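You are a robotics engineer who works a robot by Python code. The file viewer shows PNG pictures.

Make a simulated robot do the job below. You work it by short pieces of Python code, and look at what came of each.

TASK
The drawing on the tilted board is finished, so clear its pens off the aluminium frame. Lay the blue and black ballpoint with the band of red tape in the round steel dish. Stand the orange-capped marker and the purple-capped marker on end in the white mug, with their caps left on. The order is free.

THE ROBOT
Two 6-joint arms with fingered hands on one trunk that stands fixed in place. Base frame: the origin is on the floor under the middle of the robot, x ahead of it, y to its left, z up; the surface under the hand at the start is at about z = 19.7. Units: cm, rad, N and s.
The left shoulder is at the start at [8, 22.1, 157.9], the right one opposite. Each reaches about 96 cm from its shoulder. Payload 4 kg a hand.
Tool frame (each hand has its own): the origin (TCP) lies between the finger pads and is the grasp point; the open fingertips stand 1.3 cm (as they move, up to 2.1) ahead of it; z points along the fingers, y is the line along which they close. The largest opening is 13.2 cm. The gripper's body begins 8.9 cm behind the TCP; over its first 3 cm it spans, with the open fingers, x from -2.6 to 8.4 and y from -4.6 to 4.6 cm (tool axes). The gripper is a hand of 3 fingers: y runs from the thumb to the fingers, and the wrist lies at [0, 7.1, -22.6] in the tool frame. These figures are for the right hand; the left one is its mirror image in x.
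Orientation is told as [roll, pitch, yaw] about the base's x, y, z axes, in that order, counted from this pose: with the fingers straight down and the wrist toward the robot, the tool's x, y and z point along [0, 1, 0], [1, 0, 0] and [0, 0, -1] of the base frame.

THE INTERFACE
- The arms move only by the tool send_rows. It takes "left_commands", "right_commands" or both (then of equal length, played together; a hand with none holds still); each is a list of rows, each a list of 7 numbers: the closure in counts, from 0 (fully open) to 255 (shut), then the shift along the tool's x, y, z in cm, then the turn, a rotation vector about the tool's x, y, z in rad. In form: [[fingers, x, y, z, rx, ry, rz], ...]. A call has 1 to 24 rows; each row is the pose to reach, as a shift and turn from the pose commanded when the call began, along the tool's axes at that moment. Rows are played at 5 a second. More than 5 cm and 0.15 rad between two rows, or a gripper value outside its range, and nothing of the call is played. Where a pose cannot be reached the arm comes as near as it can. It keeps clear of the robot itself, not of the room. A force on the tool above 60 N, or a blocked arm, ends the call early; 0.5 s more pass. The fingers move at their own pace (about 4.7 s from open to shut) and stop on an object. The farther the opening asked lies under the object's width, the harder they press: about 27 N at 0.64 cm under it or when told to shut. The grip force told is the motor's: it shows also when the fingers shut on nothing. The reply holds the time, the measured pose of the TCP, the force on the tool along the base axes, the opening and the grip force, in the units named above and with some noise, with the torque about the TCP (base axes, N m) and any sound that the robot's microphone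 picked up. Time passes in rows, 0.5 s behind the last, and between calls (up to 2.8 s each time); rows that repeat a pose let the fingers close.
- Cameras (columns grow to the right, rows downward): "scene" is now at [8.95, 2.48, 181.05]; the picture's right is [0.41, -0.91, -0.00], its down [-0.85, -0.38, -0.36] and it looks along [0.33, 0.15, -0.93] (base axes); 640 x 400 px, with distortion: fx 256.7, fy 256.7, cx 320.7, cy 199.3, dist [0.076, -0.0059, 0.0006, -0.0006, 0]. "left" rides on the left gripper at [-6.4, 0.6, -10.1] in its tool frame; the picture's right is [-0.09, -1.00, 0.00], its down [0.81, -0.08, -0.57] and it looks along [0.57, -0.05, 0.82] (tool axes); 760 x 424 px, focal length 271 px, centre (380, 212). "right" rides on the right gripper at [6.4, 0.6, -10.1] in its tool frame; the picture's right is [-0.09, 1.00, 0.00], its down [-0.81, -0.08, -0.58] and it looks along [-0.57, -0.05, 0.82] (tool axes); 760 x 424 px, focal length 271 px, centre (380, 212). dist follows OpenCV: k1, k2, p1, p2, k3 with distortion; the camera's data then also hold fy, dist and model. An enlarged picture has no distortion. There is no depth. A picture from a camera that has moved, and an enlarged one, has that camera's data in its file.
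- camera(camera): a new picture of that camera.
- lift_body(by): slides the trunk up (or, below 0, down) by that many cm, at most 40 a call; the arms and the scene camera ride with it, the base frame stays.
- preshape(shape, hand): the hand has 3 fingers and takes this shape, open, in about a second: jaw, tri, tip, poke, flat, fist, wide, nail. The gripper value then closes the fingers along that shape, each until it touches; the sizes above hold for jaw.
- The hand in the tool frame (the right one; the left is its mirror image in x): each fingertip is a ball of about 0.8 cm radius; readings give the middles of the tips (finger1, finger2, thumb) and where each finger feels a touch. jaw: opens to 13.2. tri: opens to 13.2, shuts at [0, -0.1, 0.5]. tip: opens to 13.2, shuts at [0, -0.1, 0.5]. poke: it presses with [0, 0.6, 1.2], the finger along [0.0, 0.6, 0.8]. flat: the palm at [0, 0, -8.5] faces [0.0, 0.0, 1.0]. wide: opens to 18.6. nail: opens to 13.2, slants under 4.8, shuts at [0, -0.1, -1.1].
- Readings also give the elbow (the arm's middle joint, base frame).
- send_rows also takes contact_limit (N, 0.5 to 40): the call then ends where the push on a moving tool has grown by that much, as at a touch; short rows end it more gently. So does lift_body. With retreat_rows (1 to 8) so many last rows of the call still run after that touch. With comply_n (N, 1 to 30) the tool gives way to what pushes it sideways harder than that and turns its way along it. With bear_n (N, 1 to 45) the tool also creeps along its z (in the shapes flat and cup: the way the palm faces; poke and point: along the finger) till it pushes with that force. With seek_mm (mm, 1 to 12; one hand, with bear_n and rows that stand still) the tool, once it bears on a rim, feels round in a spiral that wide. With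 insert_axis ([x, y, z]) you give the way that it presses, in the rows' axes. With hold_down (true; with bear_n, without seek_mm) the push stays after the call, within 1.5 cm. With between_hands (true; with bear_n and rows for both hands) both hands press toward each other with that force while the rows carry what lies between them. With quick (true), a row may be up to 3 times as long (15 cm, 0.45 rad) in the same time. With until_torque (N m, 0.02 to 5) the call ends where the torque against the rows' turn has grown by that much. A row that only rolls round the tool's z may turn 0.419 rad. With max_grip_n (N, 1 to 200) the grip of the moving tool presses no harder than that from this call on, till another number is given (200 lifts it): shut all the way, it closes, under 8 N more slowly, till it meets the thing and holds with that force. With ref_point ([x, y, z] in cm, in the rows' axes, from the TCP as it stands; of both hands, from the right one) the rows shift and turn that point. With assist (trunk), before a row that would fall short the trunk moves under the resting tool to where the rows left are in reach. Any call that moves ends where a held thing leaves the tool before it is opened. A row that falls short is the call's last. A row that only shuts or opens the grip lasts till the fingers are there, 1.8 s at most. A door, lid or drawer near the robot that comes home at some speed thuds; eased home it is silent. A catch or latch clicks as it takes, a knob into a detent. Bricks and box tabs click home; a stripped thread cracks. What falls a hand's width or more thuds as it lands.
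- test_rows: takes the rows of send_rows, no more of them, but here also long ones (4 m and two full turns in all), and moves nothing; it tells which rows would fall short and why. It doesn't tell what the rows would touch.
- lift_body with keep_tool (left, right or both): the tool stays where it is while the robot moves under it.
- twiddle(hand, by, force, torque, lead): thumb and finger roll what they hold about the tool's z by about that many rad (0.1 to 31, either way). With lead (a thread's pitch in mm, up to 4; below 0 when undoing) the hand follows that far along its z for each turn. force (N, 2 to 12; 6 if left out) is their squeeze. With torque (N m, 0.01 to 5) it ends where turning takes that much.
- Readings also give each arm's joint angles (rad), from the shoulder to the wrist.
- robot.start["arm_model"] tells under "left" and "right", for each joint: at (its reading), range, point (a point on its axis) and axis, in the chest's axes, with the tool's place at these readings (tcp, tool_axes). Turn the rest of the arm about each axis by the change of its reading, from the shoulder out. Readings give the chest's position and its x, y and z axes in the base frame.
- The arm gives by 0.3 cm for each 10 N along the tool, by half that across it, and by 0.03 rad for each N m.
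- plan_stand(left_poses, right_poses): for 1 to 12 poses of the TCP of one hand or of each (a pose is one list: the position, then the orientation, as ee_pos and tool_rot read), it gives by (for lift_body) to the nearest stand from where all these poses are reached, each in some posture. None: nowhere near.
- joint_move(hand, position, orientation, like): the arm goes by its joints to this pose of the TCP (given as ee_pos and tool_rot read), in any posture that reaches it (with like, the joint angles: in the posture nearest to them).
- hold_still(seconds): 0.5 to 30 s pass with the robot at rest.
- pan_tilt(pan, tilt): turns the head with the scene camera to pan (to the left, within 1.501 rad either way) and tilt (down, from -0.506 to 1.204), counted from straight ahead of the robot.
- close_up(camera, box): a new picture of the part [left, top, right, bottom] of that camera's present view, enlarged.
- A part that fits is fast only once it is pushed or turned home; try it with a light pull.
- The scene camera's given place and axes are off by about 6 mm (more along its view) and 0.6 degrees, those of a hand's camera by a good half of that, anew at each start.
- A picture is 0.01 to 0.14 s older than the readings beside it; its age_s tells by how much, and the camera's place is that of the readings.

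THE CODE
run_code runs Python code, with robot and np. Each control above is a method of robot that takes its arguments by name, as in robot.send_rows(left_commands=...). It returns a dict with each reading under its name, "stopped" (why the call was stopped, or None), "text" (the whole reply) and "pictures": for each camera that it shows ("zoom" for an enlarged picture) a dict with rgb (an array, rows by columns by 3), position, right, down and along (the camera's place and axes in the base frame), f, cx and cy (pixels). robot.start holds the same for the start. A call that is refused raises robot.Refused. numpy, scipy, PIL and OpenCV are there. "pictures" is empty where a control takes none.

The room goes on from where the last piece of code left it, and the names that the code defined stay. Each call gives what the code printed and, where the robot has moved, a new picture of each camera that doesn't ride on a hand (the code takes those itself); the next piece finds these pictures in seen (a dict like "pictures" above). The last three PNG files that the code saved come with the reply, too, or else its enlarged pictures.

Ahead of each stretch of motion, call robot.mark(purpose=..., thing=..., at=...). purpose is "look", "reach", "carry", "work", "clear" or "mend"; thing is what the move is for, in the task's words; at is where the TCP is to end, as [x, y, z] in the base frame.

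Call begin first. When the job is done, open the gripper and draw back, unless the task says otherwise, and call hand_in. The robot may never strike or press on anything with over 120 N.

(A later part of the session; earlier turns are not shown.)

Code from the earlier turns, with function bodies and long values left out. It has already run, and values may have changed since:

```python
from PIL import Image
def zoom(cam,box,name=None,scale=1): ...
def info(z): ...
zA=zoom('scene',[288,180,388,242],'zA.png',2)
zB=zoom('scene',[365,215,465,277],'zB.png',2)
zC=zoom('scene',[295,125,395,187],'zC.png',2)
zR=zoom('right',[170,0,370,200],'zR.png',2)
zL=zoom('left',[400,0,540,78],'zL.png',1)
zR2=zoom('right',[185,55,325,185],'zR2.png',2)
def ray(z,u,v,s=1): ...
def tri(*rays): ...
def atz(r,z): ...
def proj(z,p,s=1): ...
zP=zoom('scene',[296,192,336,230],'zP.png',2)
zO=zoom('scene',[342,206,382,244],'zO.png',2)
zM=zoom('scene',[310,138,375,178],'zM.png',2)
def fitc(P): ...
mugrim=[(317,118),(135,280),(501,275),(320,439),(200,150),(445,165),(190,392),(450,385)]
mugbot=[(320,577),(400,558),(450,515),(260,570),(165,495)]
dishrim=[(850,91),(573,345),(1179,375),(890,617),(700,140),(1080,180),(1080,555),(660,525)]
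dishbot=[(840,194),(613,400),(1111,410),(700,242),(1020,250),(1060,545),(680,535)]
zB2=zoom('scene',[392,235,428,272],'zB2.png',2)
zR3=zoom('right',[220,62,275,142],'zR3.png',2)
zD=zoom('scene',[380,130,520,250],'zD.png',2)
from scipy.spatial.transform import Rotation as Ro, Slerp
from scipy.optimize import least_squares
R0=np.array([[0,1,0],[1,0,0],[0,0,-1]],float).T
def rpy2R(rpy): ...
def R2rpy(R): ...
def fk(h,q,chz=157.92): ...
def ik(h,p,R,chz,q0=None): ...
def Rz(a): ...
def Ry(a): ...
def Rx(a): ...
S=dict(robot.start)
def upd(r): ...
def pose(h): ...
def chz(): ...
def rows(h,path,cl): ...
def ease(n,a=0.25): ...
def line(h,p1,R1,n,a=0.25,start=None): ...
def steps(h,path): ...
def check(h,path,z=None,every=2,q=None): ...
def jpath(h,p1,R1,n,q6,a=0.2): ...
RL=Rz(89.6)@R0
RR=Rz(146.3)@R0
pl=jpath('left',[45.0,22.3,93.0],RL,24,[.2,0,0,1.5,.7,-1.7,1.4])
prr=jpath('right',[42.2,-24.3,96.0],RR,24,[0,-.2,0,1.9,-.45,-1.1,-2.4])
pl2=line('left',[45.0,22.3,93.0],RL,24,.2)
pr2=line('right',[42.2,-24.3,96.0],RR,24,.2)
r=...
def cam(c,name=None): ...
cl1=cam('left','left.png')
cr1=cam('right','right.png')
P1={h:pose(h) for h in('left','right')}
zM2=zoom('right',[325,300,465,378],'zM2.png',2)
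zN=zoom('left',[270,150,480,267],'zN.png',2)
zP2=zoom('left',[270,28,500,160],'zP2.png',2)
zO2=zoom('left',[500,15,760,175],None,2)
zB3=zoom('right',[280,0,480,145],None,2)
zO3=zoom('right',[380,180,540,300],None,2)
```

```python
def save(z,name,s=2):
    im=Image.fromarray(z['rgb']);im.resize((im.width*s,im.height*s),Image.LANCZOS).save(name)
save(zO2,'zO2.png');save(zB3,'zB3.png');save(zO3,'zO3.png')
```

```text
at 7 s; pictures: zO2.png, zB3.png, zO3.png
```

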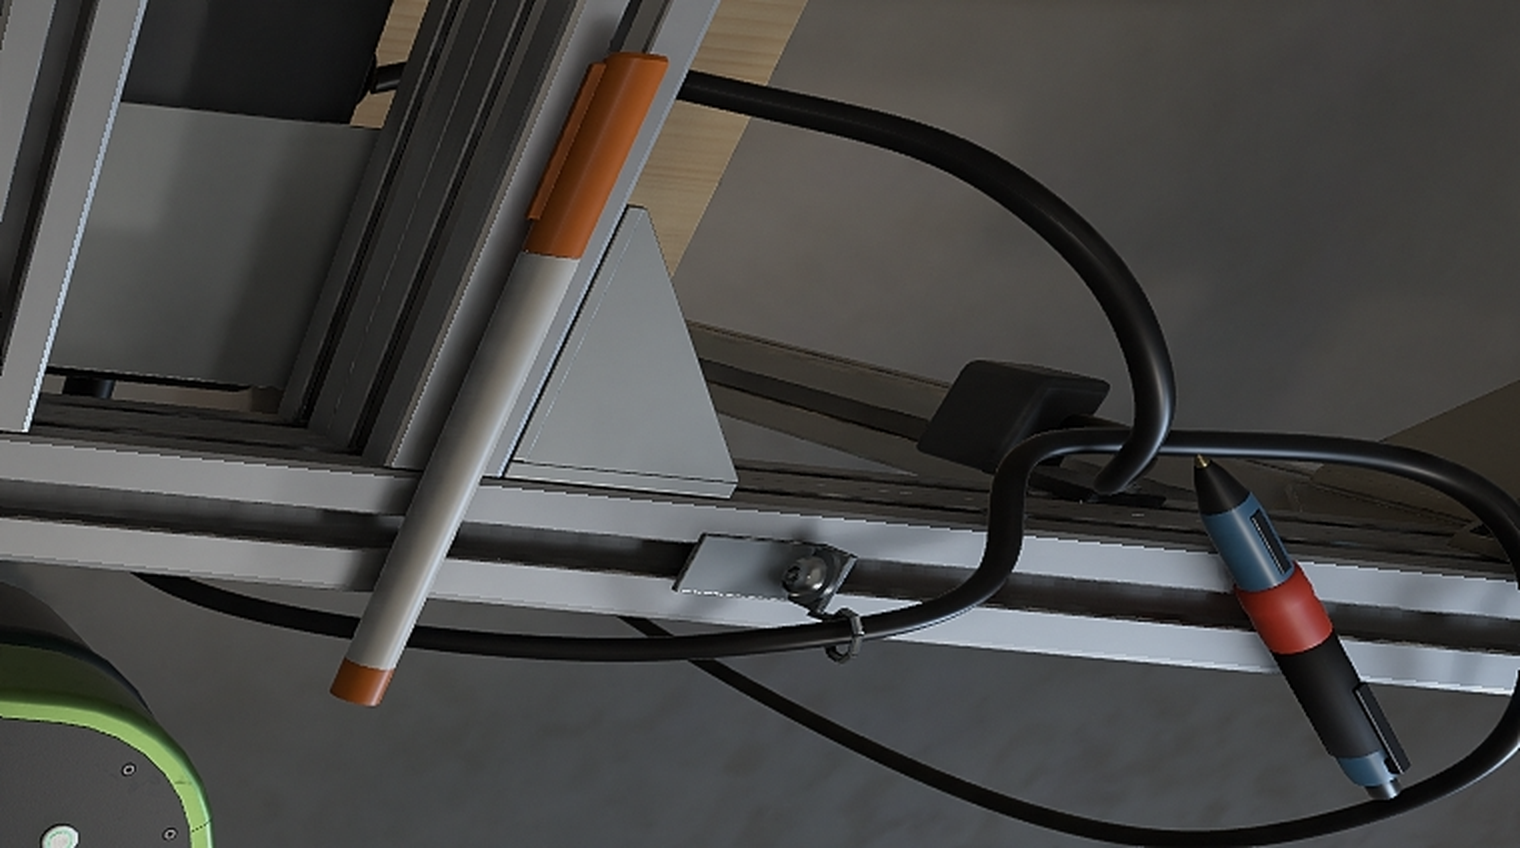

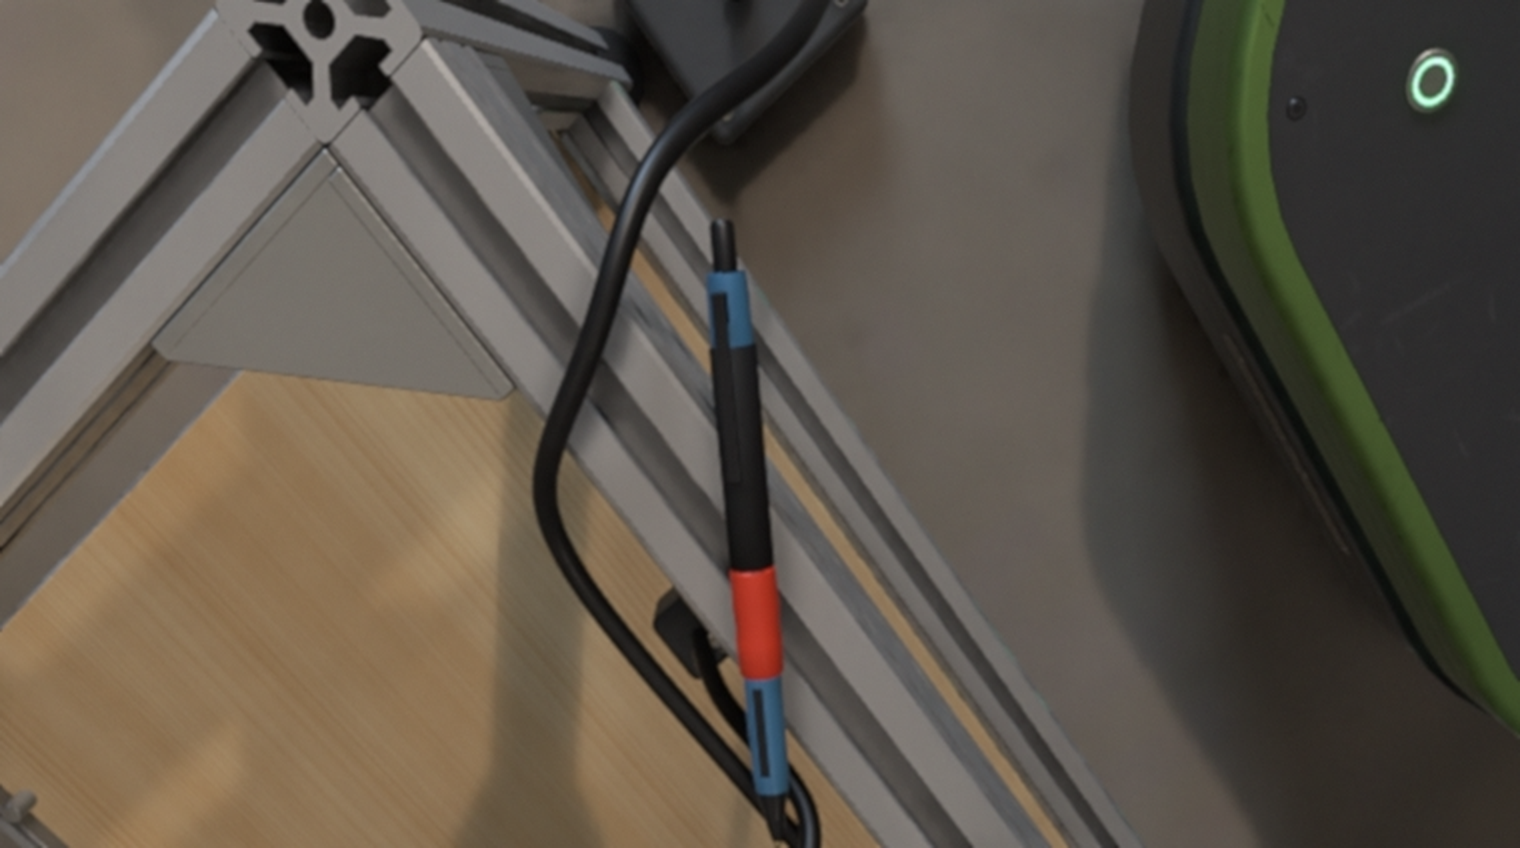

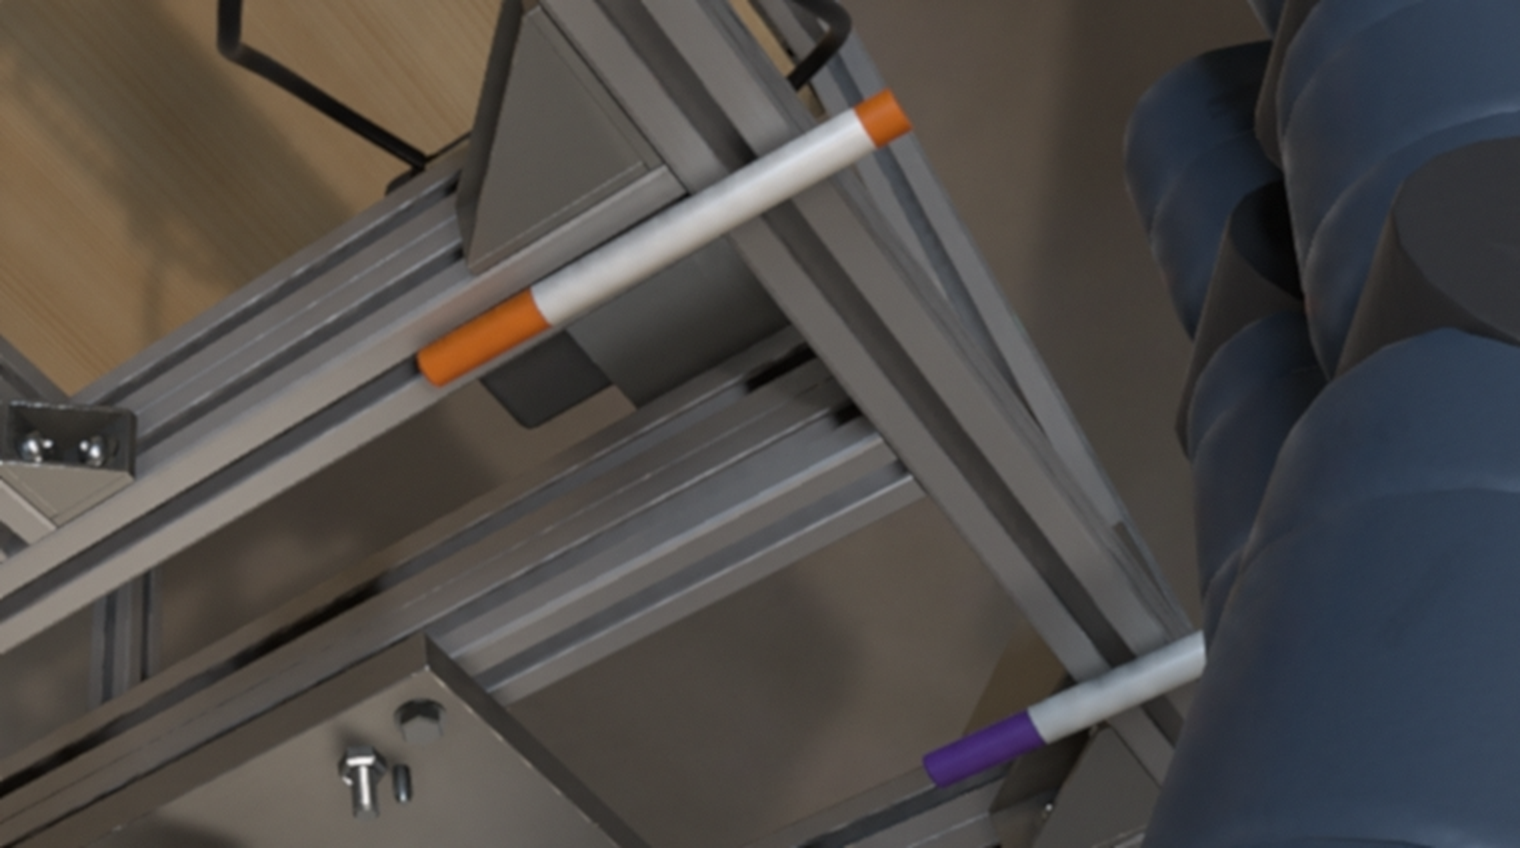

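```python
print('post L',tri(ray(zL,457,58),ray(zP2,188,415,2)))
print('post R',tri(ray(zR2,875,773,2),ray(zB3,319,18,2)))
robot.mark(purpose='reach',thing='purple-capped marker (left hand) and ballpoint (right hand)',at=[45.0,22.3,71.2])
r=upd(robot.lift_body(by=-22));print(r['text'])
P2={h:pose(h) for h in('left','right')}
cl2=cam('left','left.png');cr2=cam('right','right.png')
```

```text
post L (array([43.734, 32.461, 67.778]), [0.11, 0.11])
post R (array([ 43.66 , -36.361,  66.775]), [0.24, 0.24])
t: 9.9
left_ee_pos: [44.94, 21.94, 71.13]
left_tool_rot: [-0.004, -0.002, 1.56]
left_wrist_force: [-0.8, 0.1, 0.9]
left_torque: [-0.02, -0.01, 0.0]
left_gripper_width: 2.78
left_gripper_force: 0.1
left_shape: nail
left_fingertips: [[-1.22, 2.26, -1.11], [1.14, 2.23, -1.05], [0.01, -2.31, -1.23]]
left_joint angles: [0.19, -0.012, 0.0, 1.562, 0.686, -1.679, 1.4]
left_elbow: [11.5, 22.77, 98.31]
right_ee_pos: [41.83, -24.53, 74.32]
right_tool_rot: [-0.004, -0.001, 2.556]
right_wrist_force: [0.1, 0.0, 0.3]
right_torque: [-0.01, 0.01, 0.01]
right_gripper_width: 13.21
right_gripper_force: 0.0
right_shape: jaw
right_fingertips: [[1.22, 7.43, 0.58], [-1.21, 7.41, 0.57], [-0.01, -7.49, 0.42]]
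right_joint angles: [-0.052, -0.274, 0.0, 1.901, -0.447, -1.075, -2.398]
right_elbow: [1.58, -22.55, 98.97]
trunk travel left (down, up): [-61.2, 22.8]
chest position: [0.23, -0.06, 135.8]
chest axes: [[1.0, 0.0, -0.0015], [0.0, 1.0, -0.0001], [0.0015, 0.0001, 1.0]]
head pan, tilt: [0.421, 1.201]
at 10 s; pictures: scene, left.png, right.png
```

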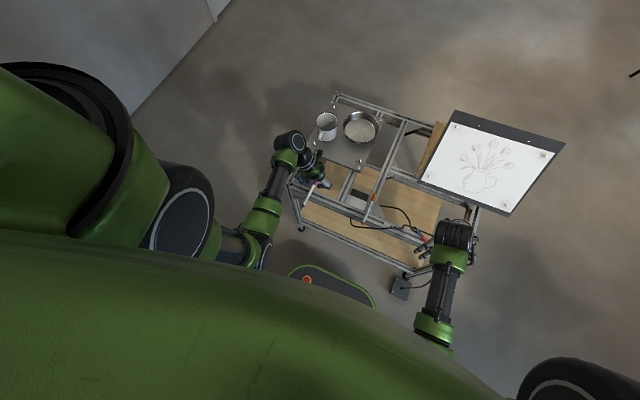

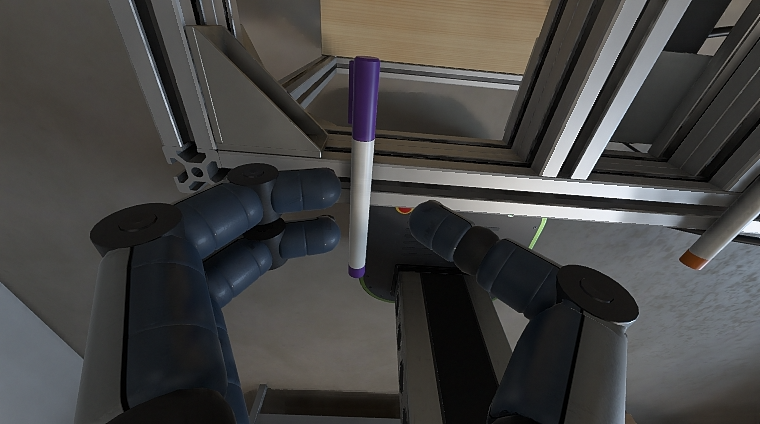

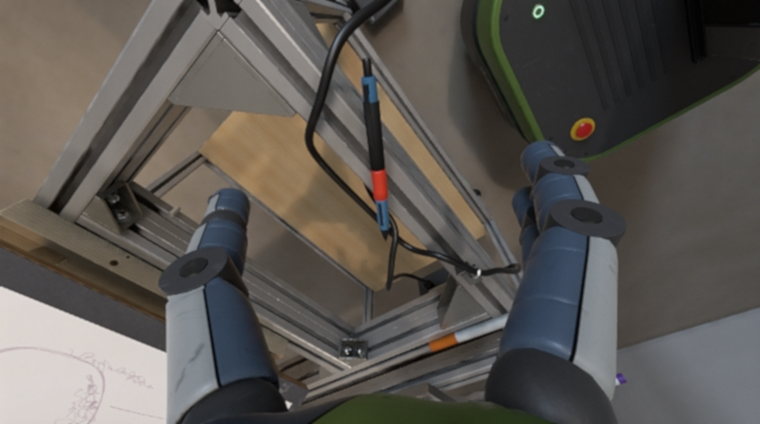

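```python
zP4=zoom('left',[150,45,590,290],'zP4.png',2)
zB4=zoom('right',[150,0,590,245],'zB4.png',2)
zS4=zoom('scene',[275,85,445,230],'zS4.png',2)
```

```text
at 10 s; pictures: zP4.png, zB4.png, zS4.png
```

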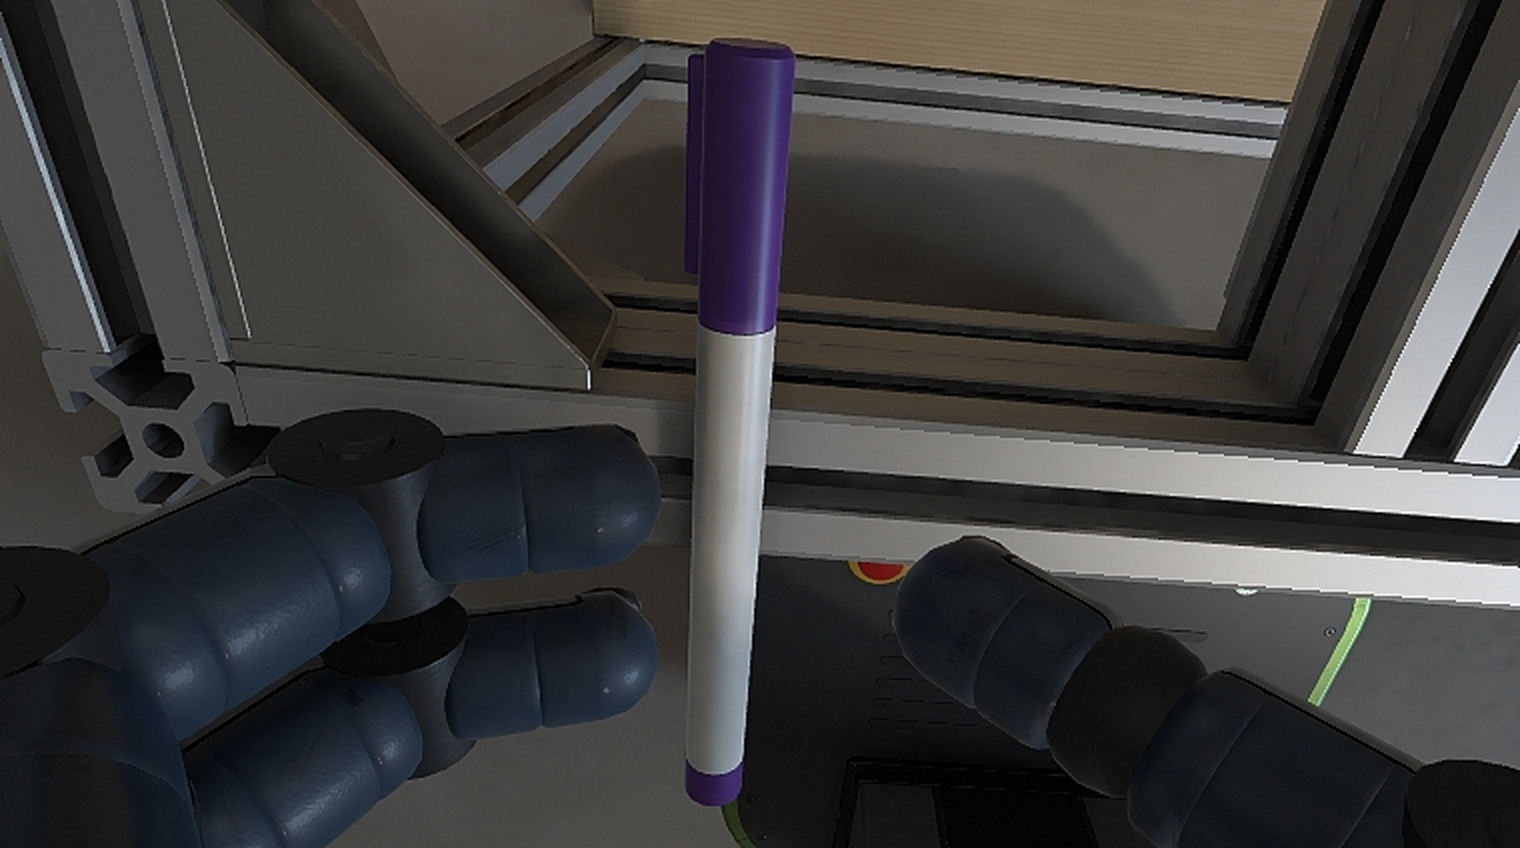

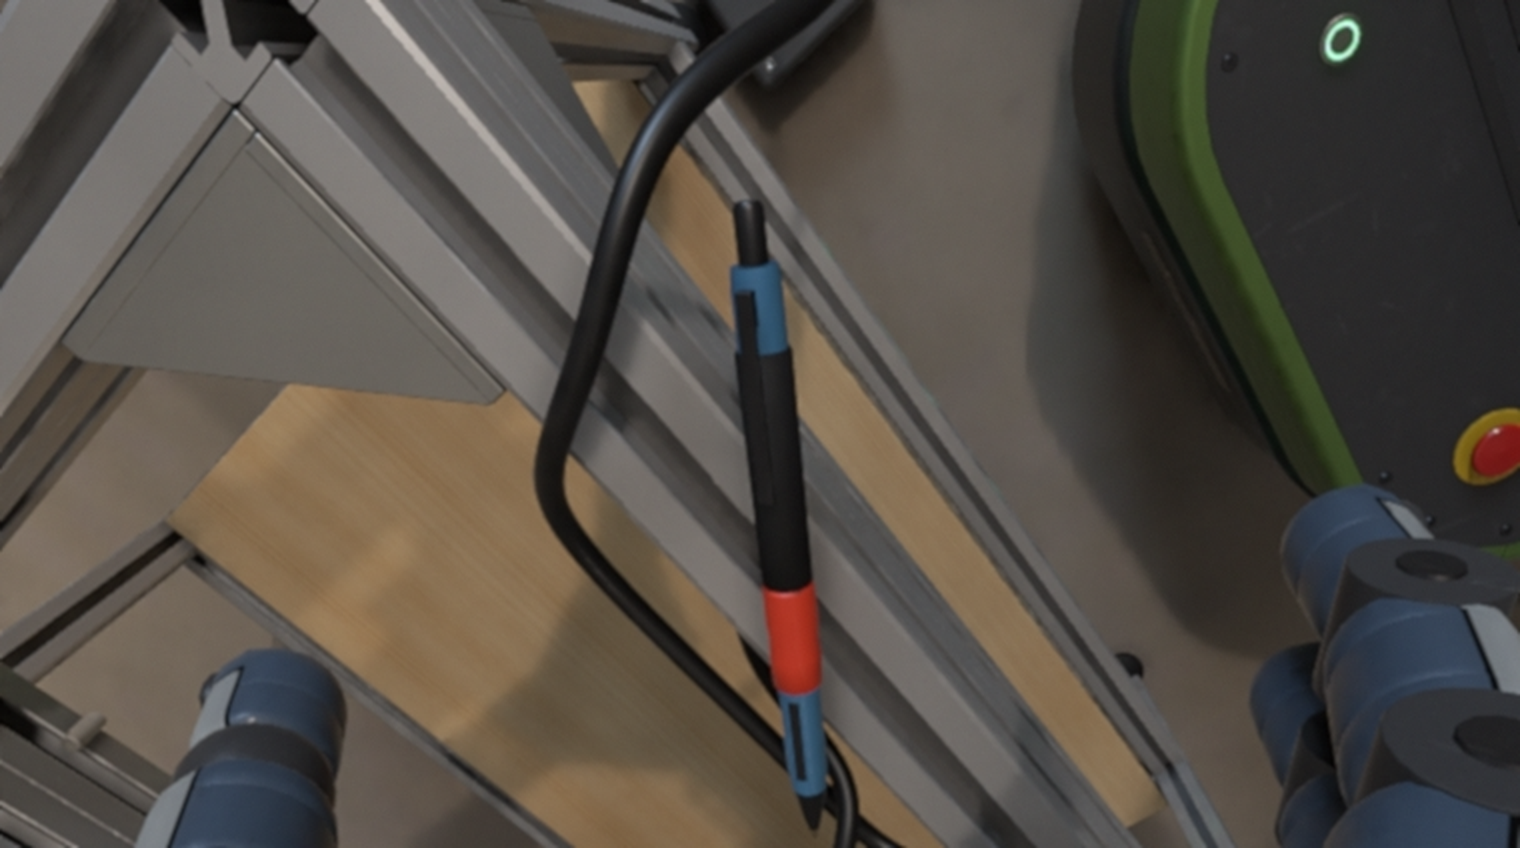

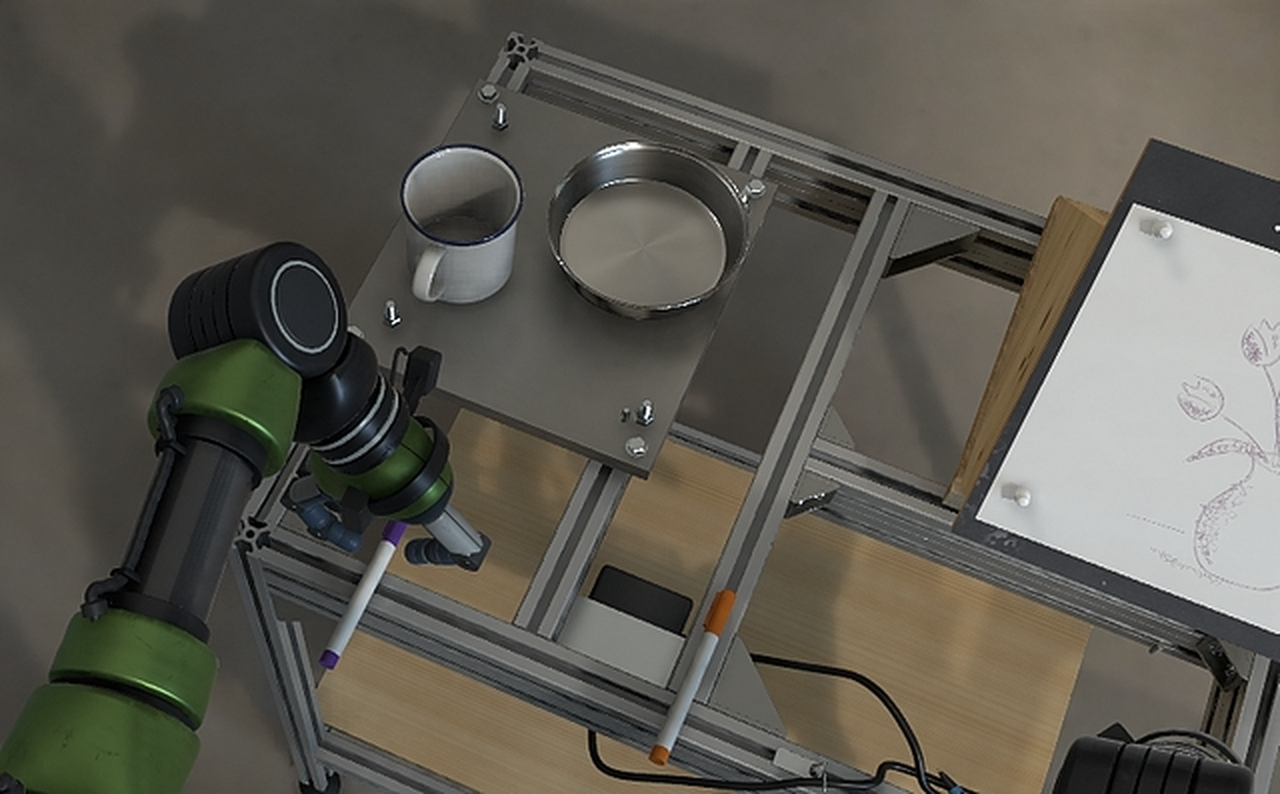

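```python
for z,P,h in((cl1,P1,'left'),(cl2,P2,'left'),(cr1,P1,'right'),(cr2,P2,'right')):
    print(h,z['position'],P[h][1].T@(z['position']-P[h][0]))
for h in ('left','right'): print(h,fk(h,S[h+'_joint angles'],chz())[0])
V={}
def reg(c,st,**zs):
    for n,z in zs.items(): V[n]=(c,st,z)
reg('scene',0,zA=zA,zB=zB,zC=zC,zP=zP,zO=zO,zM=zM,zB2=zB2,zD=zD);reg('scene',2,zS4=zS4)
reg('left',0,zL=zL);reg('left',1,zP2=zP2,zO2=zO2,zN=zN);reg('left',2,zP4=zP4)
reg('right',0,zR=zR,zR2=zR2,zR3=zR3);reg('right',1,zM2=zM2,zB3=zB3,zO3=zO3);reg('right',2,zB4=zB4)
OBS={
'LP':dict(zP=(182,236),zL=(914.5,116.5),zP2=(188,415),zP4=(163,439),zS4=(252,535)),
'RP':dict(zB2=(1226,661),zR2=(875,773),zB3=(319,18)),
'FP':dict(zC=(517,8),zM2=(452,678),zS4=(521,48)),
'LPi':dict(zP2=(262,340),zP4=(234,363),zP=(270,207)),
'LG':dict(zP2=(562,364),zP4=(589,389)),
'RPi':dict(zB3=(326,146),zB4=(236,104),zB2=(1172,562),zR2=(907,725)),
'RG':dict(zB3=(513,389),zB4=(503,393),zB2=(900,441),zR2=(850,538)),
'dish':dict(zM=(861,410),zM2=(517,272),zS4=(643,247)),
's1':dict(zM=(103,588),zM2=(1391,403),zS4=(391,305)),
's2':dict(zM=(1167,242),zM2=(106,318)),
's3':dict(zC=(476,141),zM2=(679,680),zS4=(501,107)),
's4':dict(zC=(756,748),zO3=(366,811),zS4=(647,404)),
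'tip':dict(zB2=(377,106),zR3=(832,8),zO2=(1199,455),zB4=(815,838)),
'MG':dict(zO2=(732,497),zO=(903,600)),
'MJ':dict(zO2=(500,476),zO=(657,494),zO3=(667,166)),
'SJ':dict(zP2=(1270,432),zP4=(1402,458),zP=(1046,540)),
'btn':dict(zR=(448,166),zB3=(1432,82),zB4=(1342,41)),
}
TOP=['LP','RP','FP','LPi','RPi','MJ','SJ']
CAMS=['scene','left','right']
def corr(z,m,dv=None):
    A=np.c_[z['right'],z['down'],z['along']];o=dict(z)
    A2=A@Ro.from_rotvec(m[3:]).as_matrix();pos=z['position']+A@m[:3]
    if dv is not None: A2=Ro.from_rotvec(dv[3:]).as_matrix()@A2;pos=pos+dv[:3]
    o.update(position=pos,right=A2[:,0],down=A2[:,1],along=A2[:,2]);return o
def BA(sp=0.12,sr=0.002):
    st=sorted({(c,s) for c,s,_ in V.values()});names=list(OBS)
    X0=np.array([tri(*[ray(V[v][2],*uv,2) for v,uv in OBS[n].items()])[0] for n in names])
    def un(x):
        return dict(zip(CAMS,x[:18].reshape(3,6))),dict(zip(st,x[18:18+6*len(st)].reshape(-1,6))),dict(zip(names,x[18+6*len(st):-1].reshape(-1,3))),x[-1]
    def f(x,show=False):
        M,Dv,X,Hh=un(x);res=[]
        cz={v:corr(z,M[c],Dv[(c,s)]) for v,(c,s,z) in V.items()}
        for n in names:
            for v,uv in OBS[n].items():
                e=proj(cz[v],X[n],2)-uv;res+=list(e/2.0)
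                if show and np.abs(e).max()>3: print('  res',n,v,e)
        for c in CAMS:
            res+=list(M[c]/(np.array([.5,.5,.9,.008,.008,.008])*(1 if c=='scene' else .55)))
        for k in st: res+=list(Dv[k]/np.array([sp]*3+[sr]*3))
        for n in TOP: res.append((X[n][2]-Hh)/0.04)
        return np.array(res)
    s=least_squares(f,np.r_[np.zeros(18+6*len(st)),X0.ravel(),66]);f(s.x,True)
    cov=np.linalg.inv(s.jac.T@s.jac)
    print('cost',2*s.cost,len(s.fun)-len(s.x),'H',s.x[-1],'+-',np.sqrt(cov[-1,-1]))
    return un(s.x)
M,Dv,X,H=BA()
for d in(M,Dv,X):
    for k,v in d.items(): print(k,v)
```

```text
left [ 51.45  22.7  103.4 ] [ -6.505   0.53  -10.123]
left [51.5  22.61 81.35] [ -6.593   0.761 -10.192]
right [ 37.8  -29.42 106.16] [  6.451   0.661 -10.105]
right [ 37.75 -29.52  84.34] [  6.373   0.652 -10.045]
left [44.857 22.114 71.185]
right [ 41.843 -24.477  74.268]
cost 21.234790998048258 61 H 66.83839596042137 +- 0.28193291460512315
scene [ 0.026 -0.339  0.082  0.012 -0.004 -0.004]
left [ 0.109 -0.18   0.318  0.     0.002 -0.001]
right [ 0.005 -0.019 -0.653 -0.001 -0.001 -0.003]
('left', 0) [ 0.008  0.043 -0.005  0.    -0.    -0.   ]
('left', 1) [ 0.039  0.004 -0.102 -0.    -0.001 -0.   ]
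('left', 2) [ 0.023 -0.032  0.072  0.     0.     0.001]
('right', 0) [-0.035 -0.012  0.009 -0.     0.001 -0.   ]
('right', 1) [-0.083 -0.017  0.037 -0.     0.001  0.001]
('right', 2) [ 0.031  0.008 -0.017  0.    -0.001 -0.   ]
('scene', 0) [ 0.003 -0.006 -0.004 -0.    -0.001  0.001]
('scene', 2) [ 0.015  0.012  0.01   0.    -0.    -0.001]
LP [43.555 32.454 66.838]
RP [ 43.35  -36.57   66.837]
FP [92.774 32.278 66.836]
LPi [45.017 30.937 66.83 ]
LG [45.065 25.291 66.839]
RPi [ 44.811 -35.067  66.837]
RG [ 44.939 -29.397  66.768]
dish [76.284 15.368 69.463]
s1 [63.279 30.43  70.411]
s2 [83.492 10.003 70.354]
s3 [83.46  30.292 70.432]
s4 [63.274 10.186 70.161]
tip [ 46.895 -17.413  67.462]
MG [44.982 -7.576 66.887]
MJ [44.972 -1.851 66.829]
SJ [45.001 11.607 66.862]
btn [ 15.306 -13.361  25.833]
at 10 s; pictures: none, as the robot has not moved
```

```python
CZ={v:corr(z,M[c],Dv[(c,s)]) for v,(c,s,z) in V.items()}
def ball(z,pts,r,s=2):
    Dd=np.array([ray(z,*uv,s)[1] for uv in pts]);a=np.linalg.lstsq(Dd,np.ones(len(Dd)),rcond=None)[0]
    c=1/np.linalg.norm(a);return z['position']+a*c*r/np.sqrt(1-c*c),a*c
f1=[(480,185),(507,227),(517,280),(510,325),(484,378),(445,408),(410,421)]
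f2=[(480,530),(503,566),(511,615),(506,655),(488,692),(455,724),(420,741)]
th=[(1110,377),(1055,407),(1016,463),(1001,522),(1008,575),(1030,620)]
p0,Rr=P1['left']
for pts,r_,t in((f1,.82,[-1.2,2.25,-1.08]),(f2,.82,[1.2,2.25,-1.08]),(th,.9,[0,-2.3,-1.22])):
    for z in (zN,CZ['zN']):
        o=Rr.T@(z['position']-zN['position'])+np.array([-6.4,.6,-10.1])
        if z is not zN: o=o-Rr.T@Dv[('left',1)][:3]
        print(t,[round(float(np.linalg.norm(np.cross(np.array(t)-o,Rr.T@ray(z,*uv,2)[1]))),2) for uv in pts])
def circ3(obs,x0):
    def f(x): return [np.linalg.norm(atz(ray(CZ[v],*uv,2),x[2])[:2]-x[:2])-x[3] for v,l in obs.items() for uv in l]
    s=least_squares(f,x0);return s.x,np.abs(s.fun).max()
print('mug rim',circ3(dict(zM=mugrim,zM2=[(1100,608),(895,722),(1309,715),(1110,824),(950,650),(1265,642),(960,802),(1260,782)]),[70,27,76,4.4]))
print('mug bot',circ3(dict(zM=mugbot,zM2=[(1060,284),(960,303),(905,340),(1160,298),(1215,335)]),[70,27,68,4.4]))
print('dish rim',circ3(dict(zM=dishrim,zM2=[(520,184),(161,380),(870,385),(520,585),(280,236),(750,243),(300,547),(750,540)]),[76,15,72,7.4]))
print('dish bot in',circ3(dict(zM=dishbot,zM2=[(520,434),(350,402),(260,340),(680,408),(780,342)]),[76,15,69,6.2]))
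print('dish bot out',fitc([atz(ray(CZ['zM2'],*uv,2),68.04) for uv in [(520,96),(350,122),(260,180),(680,125),(770,180)]]))
print('plate corner',tri(ray(CZ['zO3'],427,668,2),ray(CZ['zA'],850,177,2)),tri(ray(CZ['zO3'],427,633,2),ray(CZ['zA'],847,191,2)))
print('mug inner floor',[ (z,fitc([atz(ray(CZ['zM'],*uv,2),z) for uv in [(190,355),(240,320),(315,306),(390,321),(440,357)]])) for z in (68.3,69,70)])
for v,l in dict(zP4=[(706,50),(794,54),(699,326),(776,330),(686,765),(743,765),(712,806)],zP2=[(673,60),(738,63),(660,291),(721,294),(632,770),(687,770),(657,814)]).items():
    for uv in l: print(v,uv,atz(ray(CZ[v],*uv,2),H+.58))
```

```text
[-1.2, 2.25, -1.08] [0.55, 0.6, 0.67, 0.74, 0.85, 0.9, 0.93]
[-1.2, 2.25, -1.08] [0.78, 0.8, 0.81, 0.82, 0.83, 0.82, 0.8]
[1.2, 2.25, -1.08] [0.6, 0.61, 0.64, 0.7, 0.76, 0.81, 0.86]
[1.2, 2.25, -1.08] [0.87, 0.85, 0.82, 0.79, 0.76, 0.72, 0.68]
[0, -2.3, -1.22] [0.91, 1.01, 1.09, 1.15, 1.17, 1.18]
[0, -2.3, -1.22] [1.02, 1.06, 1.06, 1.06, 1.03, 0.99]
mug rim (array([70.317, 27.909, 76.136,  4.511]), np.float64(0.28094347062637404))
mug bot (array([70.345, 27.862, 68.549,  4.089]), np.float64(0.05159725908148527))
dish rim (array([76.176, 15.3  , 72.522,  7.501]), np.float64(0.2655924606872082))
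dish bot in (array([76.295, 15.353, 69.711,  6.206]), np.float64(0.1724682899946357))
dish bot out (array([77.83 , 17.177]), np.float64(6.733212493392466), np.float64(0.03746131083273241))
plate corner (array([59.358,  8.125, 68.191]), [0.01, 0.01]) (array([59.248,  8.082, 66.971]), [0.06, 0.06])
mug inner floor [(68.3, (array([70.235, 27.767]), np.float64(4.176542649724667), np.float64(0.022604662391427333))), (69, (array([69.857, 27.611]), np.float64(4.150622377367474), np.float64(0.022464374345720017))), (70, (array([69.317, 27.388]), np.float64(4.113593416855744), np.float64(0.022263962851448937)))]
zP4 (706, 50) [50.104 23.502 67.418]
zP4 (794, 54) [50.154 22.381 67.418]
zP4 (699, 326) [46.481 23.498 67.418]
zP4 (776, 330) [46.517 22.346 67.418]
zP4 (686, 765) [37.154 23.524 67.418]
zP4 (743, 765) [37.254 22.353 67.418]
zP4 (712, 806) [35.957 22.948 67.418]
zP2 (673, 60) [50.12  23.486 67.418]
zP2 (738, 63) [50.169 22.371 67.418]
zP2 (660, 291) [46.548 23.491 67.418]
zP2 (721, 294) [46.591 22.374 67.418]
zP2 (632, 770) [37.333 23.528 67.418]
zP2 (687, 770) [37.431 22.359 67.418]
zP2 (657, 814) [36.383 22.937 67.418]
at 10 s; pictures: none, as the robot has not moved
```

```python
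CO={'left':np.array([-6.4,.6,-10.1]),'right':np.array([6.4,.6,-10.1])}
def axes(z): return np.c_[z['right'],z['down'],z['along']]
def orth(A): u,_,v=np.linalg.svd(A);return u@v
CA={'left':orth(P1['left'][1].T@axes(cl1)+P2['left'][1].T@axes(cl2)+rpy2R(robot.start['left_tool_rot']).T@axes(zL)),
    'right':orth(P1['right'][1].T@axes(cr1)+P2['right'][1].T@axes(cr2)+rpy2R(robot.start['right_tool_rot']).T@axes(zR))}
def sync(h):
    z=cam(h);R=orth(axes(z))@CA[h].T;p=z['position']-R@CO[h]
    print(h,'read',S[h+'_ee_pos'],S[h+'_tool_rot'],'cam',p,R2rpy(R))
    S[h+'_ee_pos']=p;S[h+'_tool_rot']=R2rpy(R);return z
def rep(r,h):
    print('stopped:',r['stopped']);print('\n'.join(l for l in r['text'].split('\n') if not l.startswith(('right' if h=='left' else 'left','chest','head','trunk'))))
sync('left')
p0,Rr=pose('left');RG=Rz(90)@R0;pg=np.array([47.15,22.97,66.42])
path=line('left',pg,RG,10)
e=np.minimum(1,np.r_[ease(5,.3),np.ones(5)])
path=[(np.r_[p0[:2]+(pg-p0)[:2]*s,p[2]],R) for (p,R),s in zip(path,e)]
robot.mark(purpose='reach',thing='purple-capped marker',at=list(pg))
r=upd(robot.send_rows(left_commands=rows('left',path,212),contact_limit=3));rep(r,'left')
sync('left')
zP5=zoom('left',[200,60,560,350],'zP5.png',2)
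zS5=zoom('scene',[290,165,350,210],'zS5.png',2)
```

```text
left read [44.94, 21.94, 71.13] [-0.004, -0.002, 1.56] cam [45.131 22.087 71.226] [-0.004 -0.001  1.56 ]
stopped: stopped in row 10 (left hand): the force on the tool changed by as much as was asked; the commanded pose now lies on the row's line, as far along as the tool got
t: 13.2
left_ee_pos: [46.82, 23.11, 66.6]
left_tool_rot: [0.001, -0.003, 1.572]
left_wrist_force: [0.8, 0.7, 1.3]
left_torque: [0.06, 0.02, -0.01]
left_gripper_width: 2.26
left_gripper_force: 0.1
left_shape: nail
left_fingertips: [[-1.22, 1.89, -0.99], [1.25, 1.93, -1.06], [0.02, -1.96, -1.19]]
left_touch: [-, [1.66, 2.16, -0.39], -]
left_joint angles: [0.202, 0.075, 0.0, 1.325, 0.677, -1.567, 1.306]
left_elbow: [14.52, 23.37, 98.31]
left joints allow a turn about the tool's z of: [1.222, -1.396]
stopped in row 10 (left hand): the force on the tool changed by as much as was asked; the commanded pose now lies on the row's line, as far along as the tool got
left read [46.82, 23.11, 66.6] [0.001, -0.003, 1.572] cam [47.139 22.92  66.586] [ 0.001 -0.002  1.572]
at 13 s; pictures: scene, zP5.png, zS5.png
```

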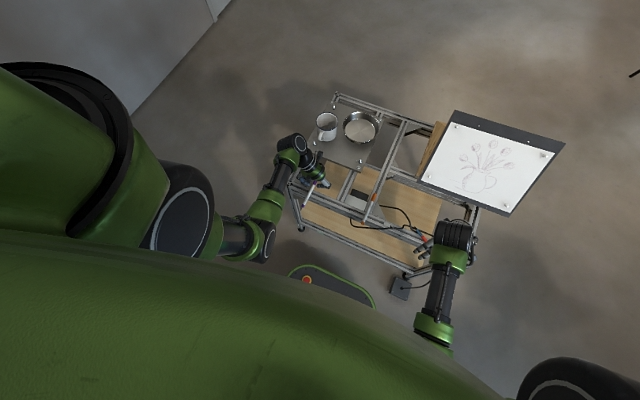

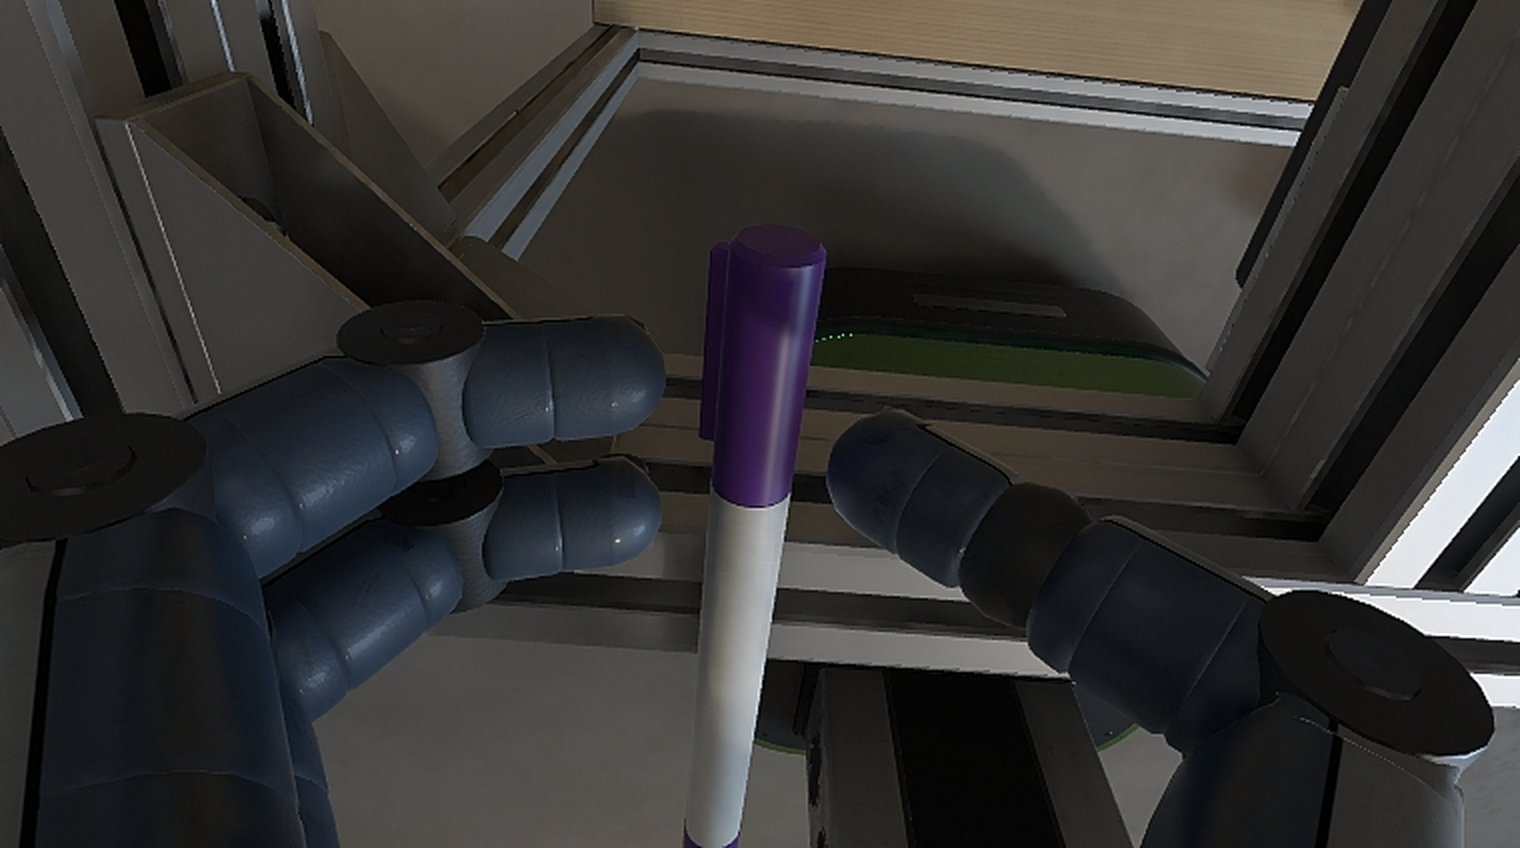

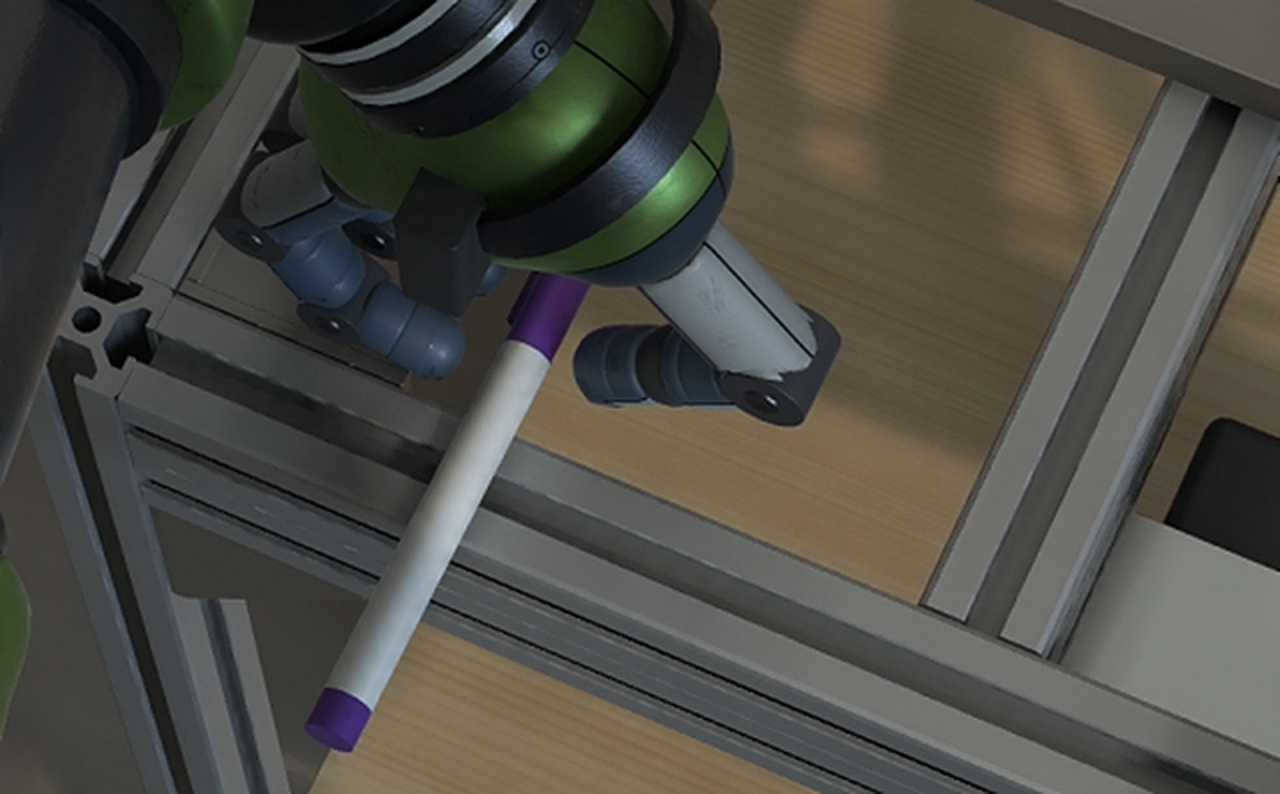

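```python
robot.mark(purpose='reach',thing='purple-capped marker',at=[47.15,22.8,66.5])
r=upd(robot.send_rows(left_commands=[[255,0,-0.13,0,0,0,0]]+[[255,0,-0.13,0.05,0,0,0]]*5,max_grip_n=6));rep(r,'left')
sync('left')
zP6=zoom('left',[200,60,560,350],'zP5.png',2)
zS6=zoom('scene',[290,165,350,210],'zS5.png',2)
```

```text
stopped: None
t: 14.5
left_ee_pos: [46.99, 23.03, 66.45]
left_tool_rot: [-0.001, -0.001, 1.572]
left_wrist_force: [0.2, 0.7, -0.1]
left_mean force: [-0.15, 0.22, 0.14]
left_torque: [0.04, 0.0, 0.0]
left_gripper_width: 0.91
left_gripper_force: 6.0
left_shape: nail
left_fingertips: [[-1.22, 1.24, -1.05], [1.17, 1.17, -1.1], [0.08, -1.3, -1.28]]
left_touch: [[-1.07, 0.63, -0.87], [1.2, 0.64, -1.29], [-0.06, -0.55, -1.13]]
left_joint angles: [0.199, 0.075, 0.0, 1.319, 0.679, -1.56, 1.306]
left_elbow: [14.52, 23.37, 98.31]
left joints allow a turn about the tool's z of: [1.222, -1.396]
left read [46.99, 23.03, 66.45] [-0.001, -0.001, 1.572] cam [47.122 22.866 66.532] [-0.001 -0.001  1.571]
at 15 s; pictures: scene, zP5.png, zS5.png
```

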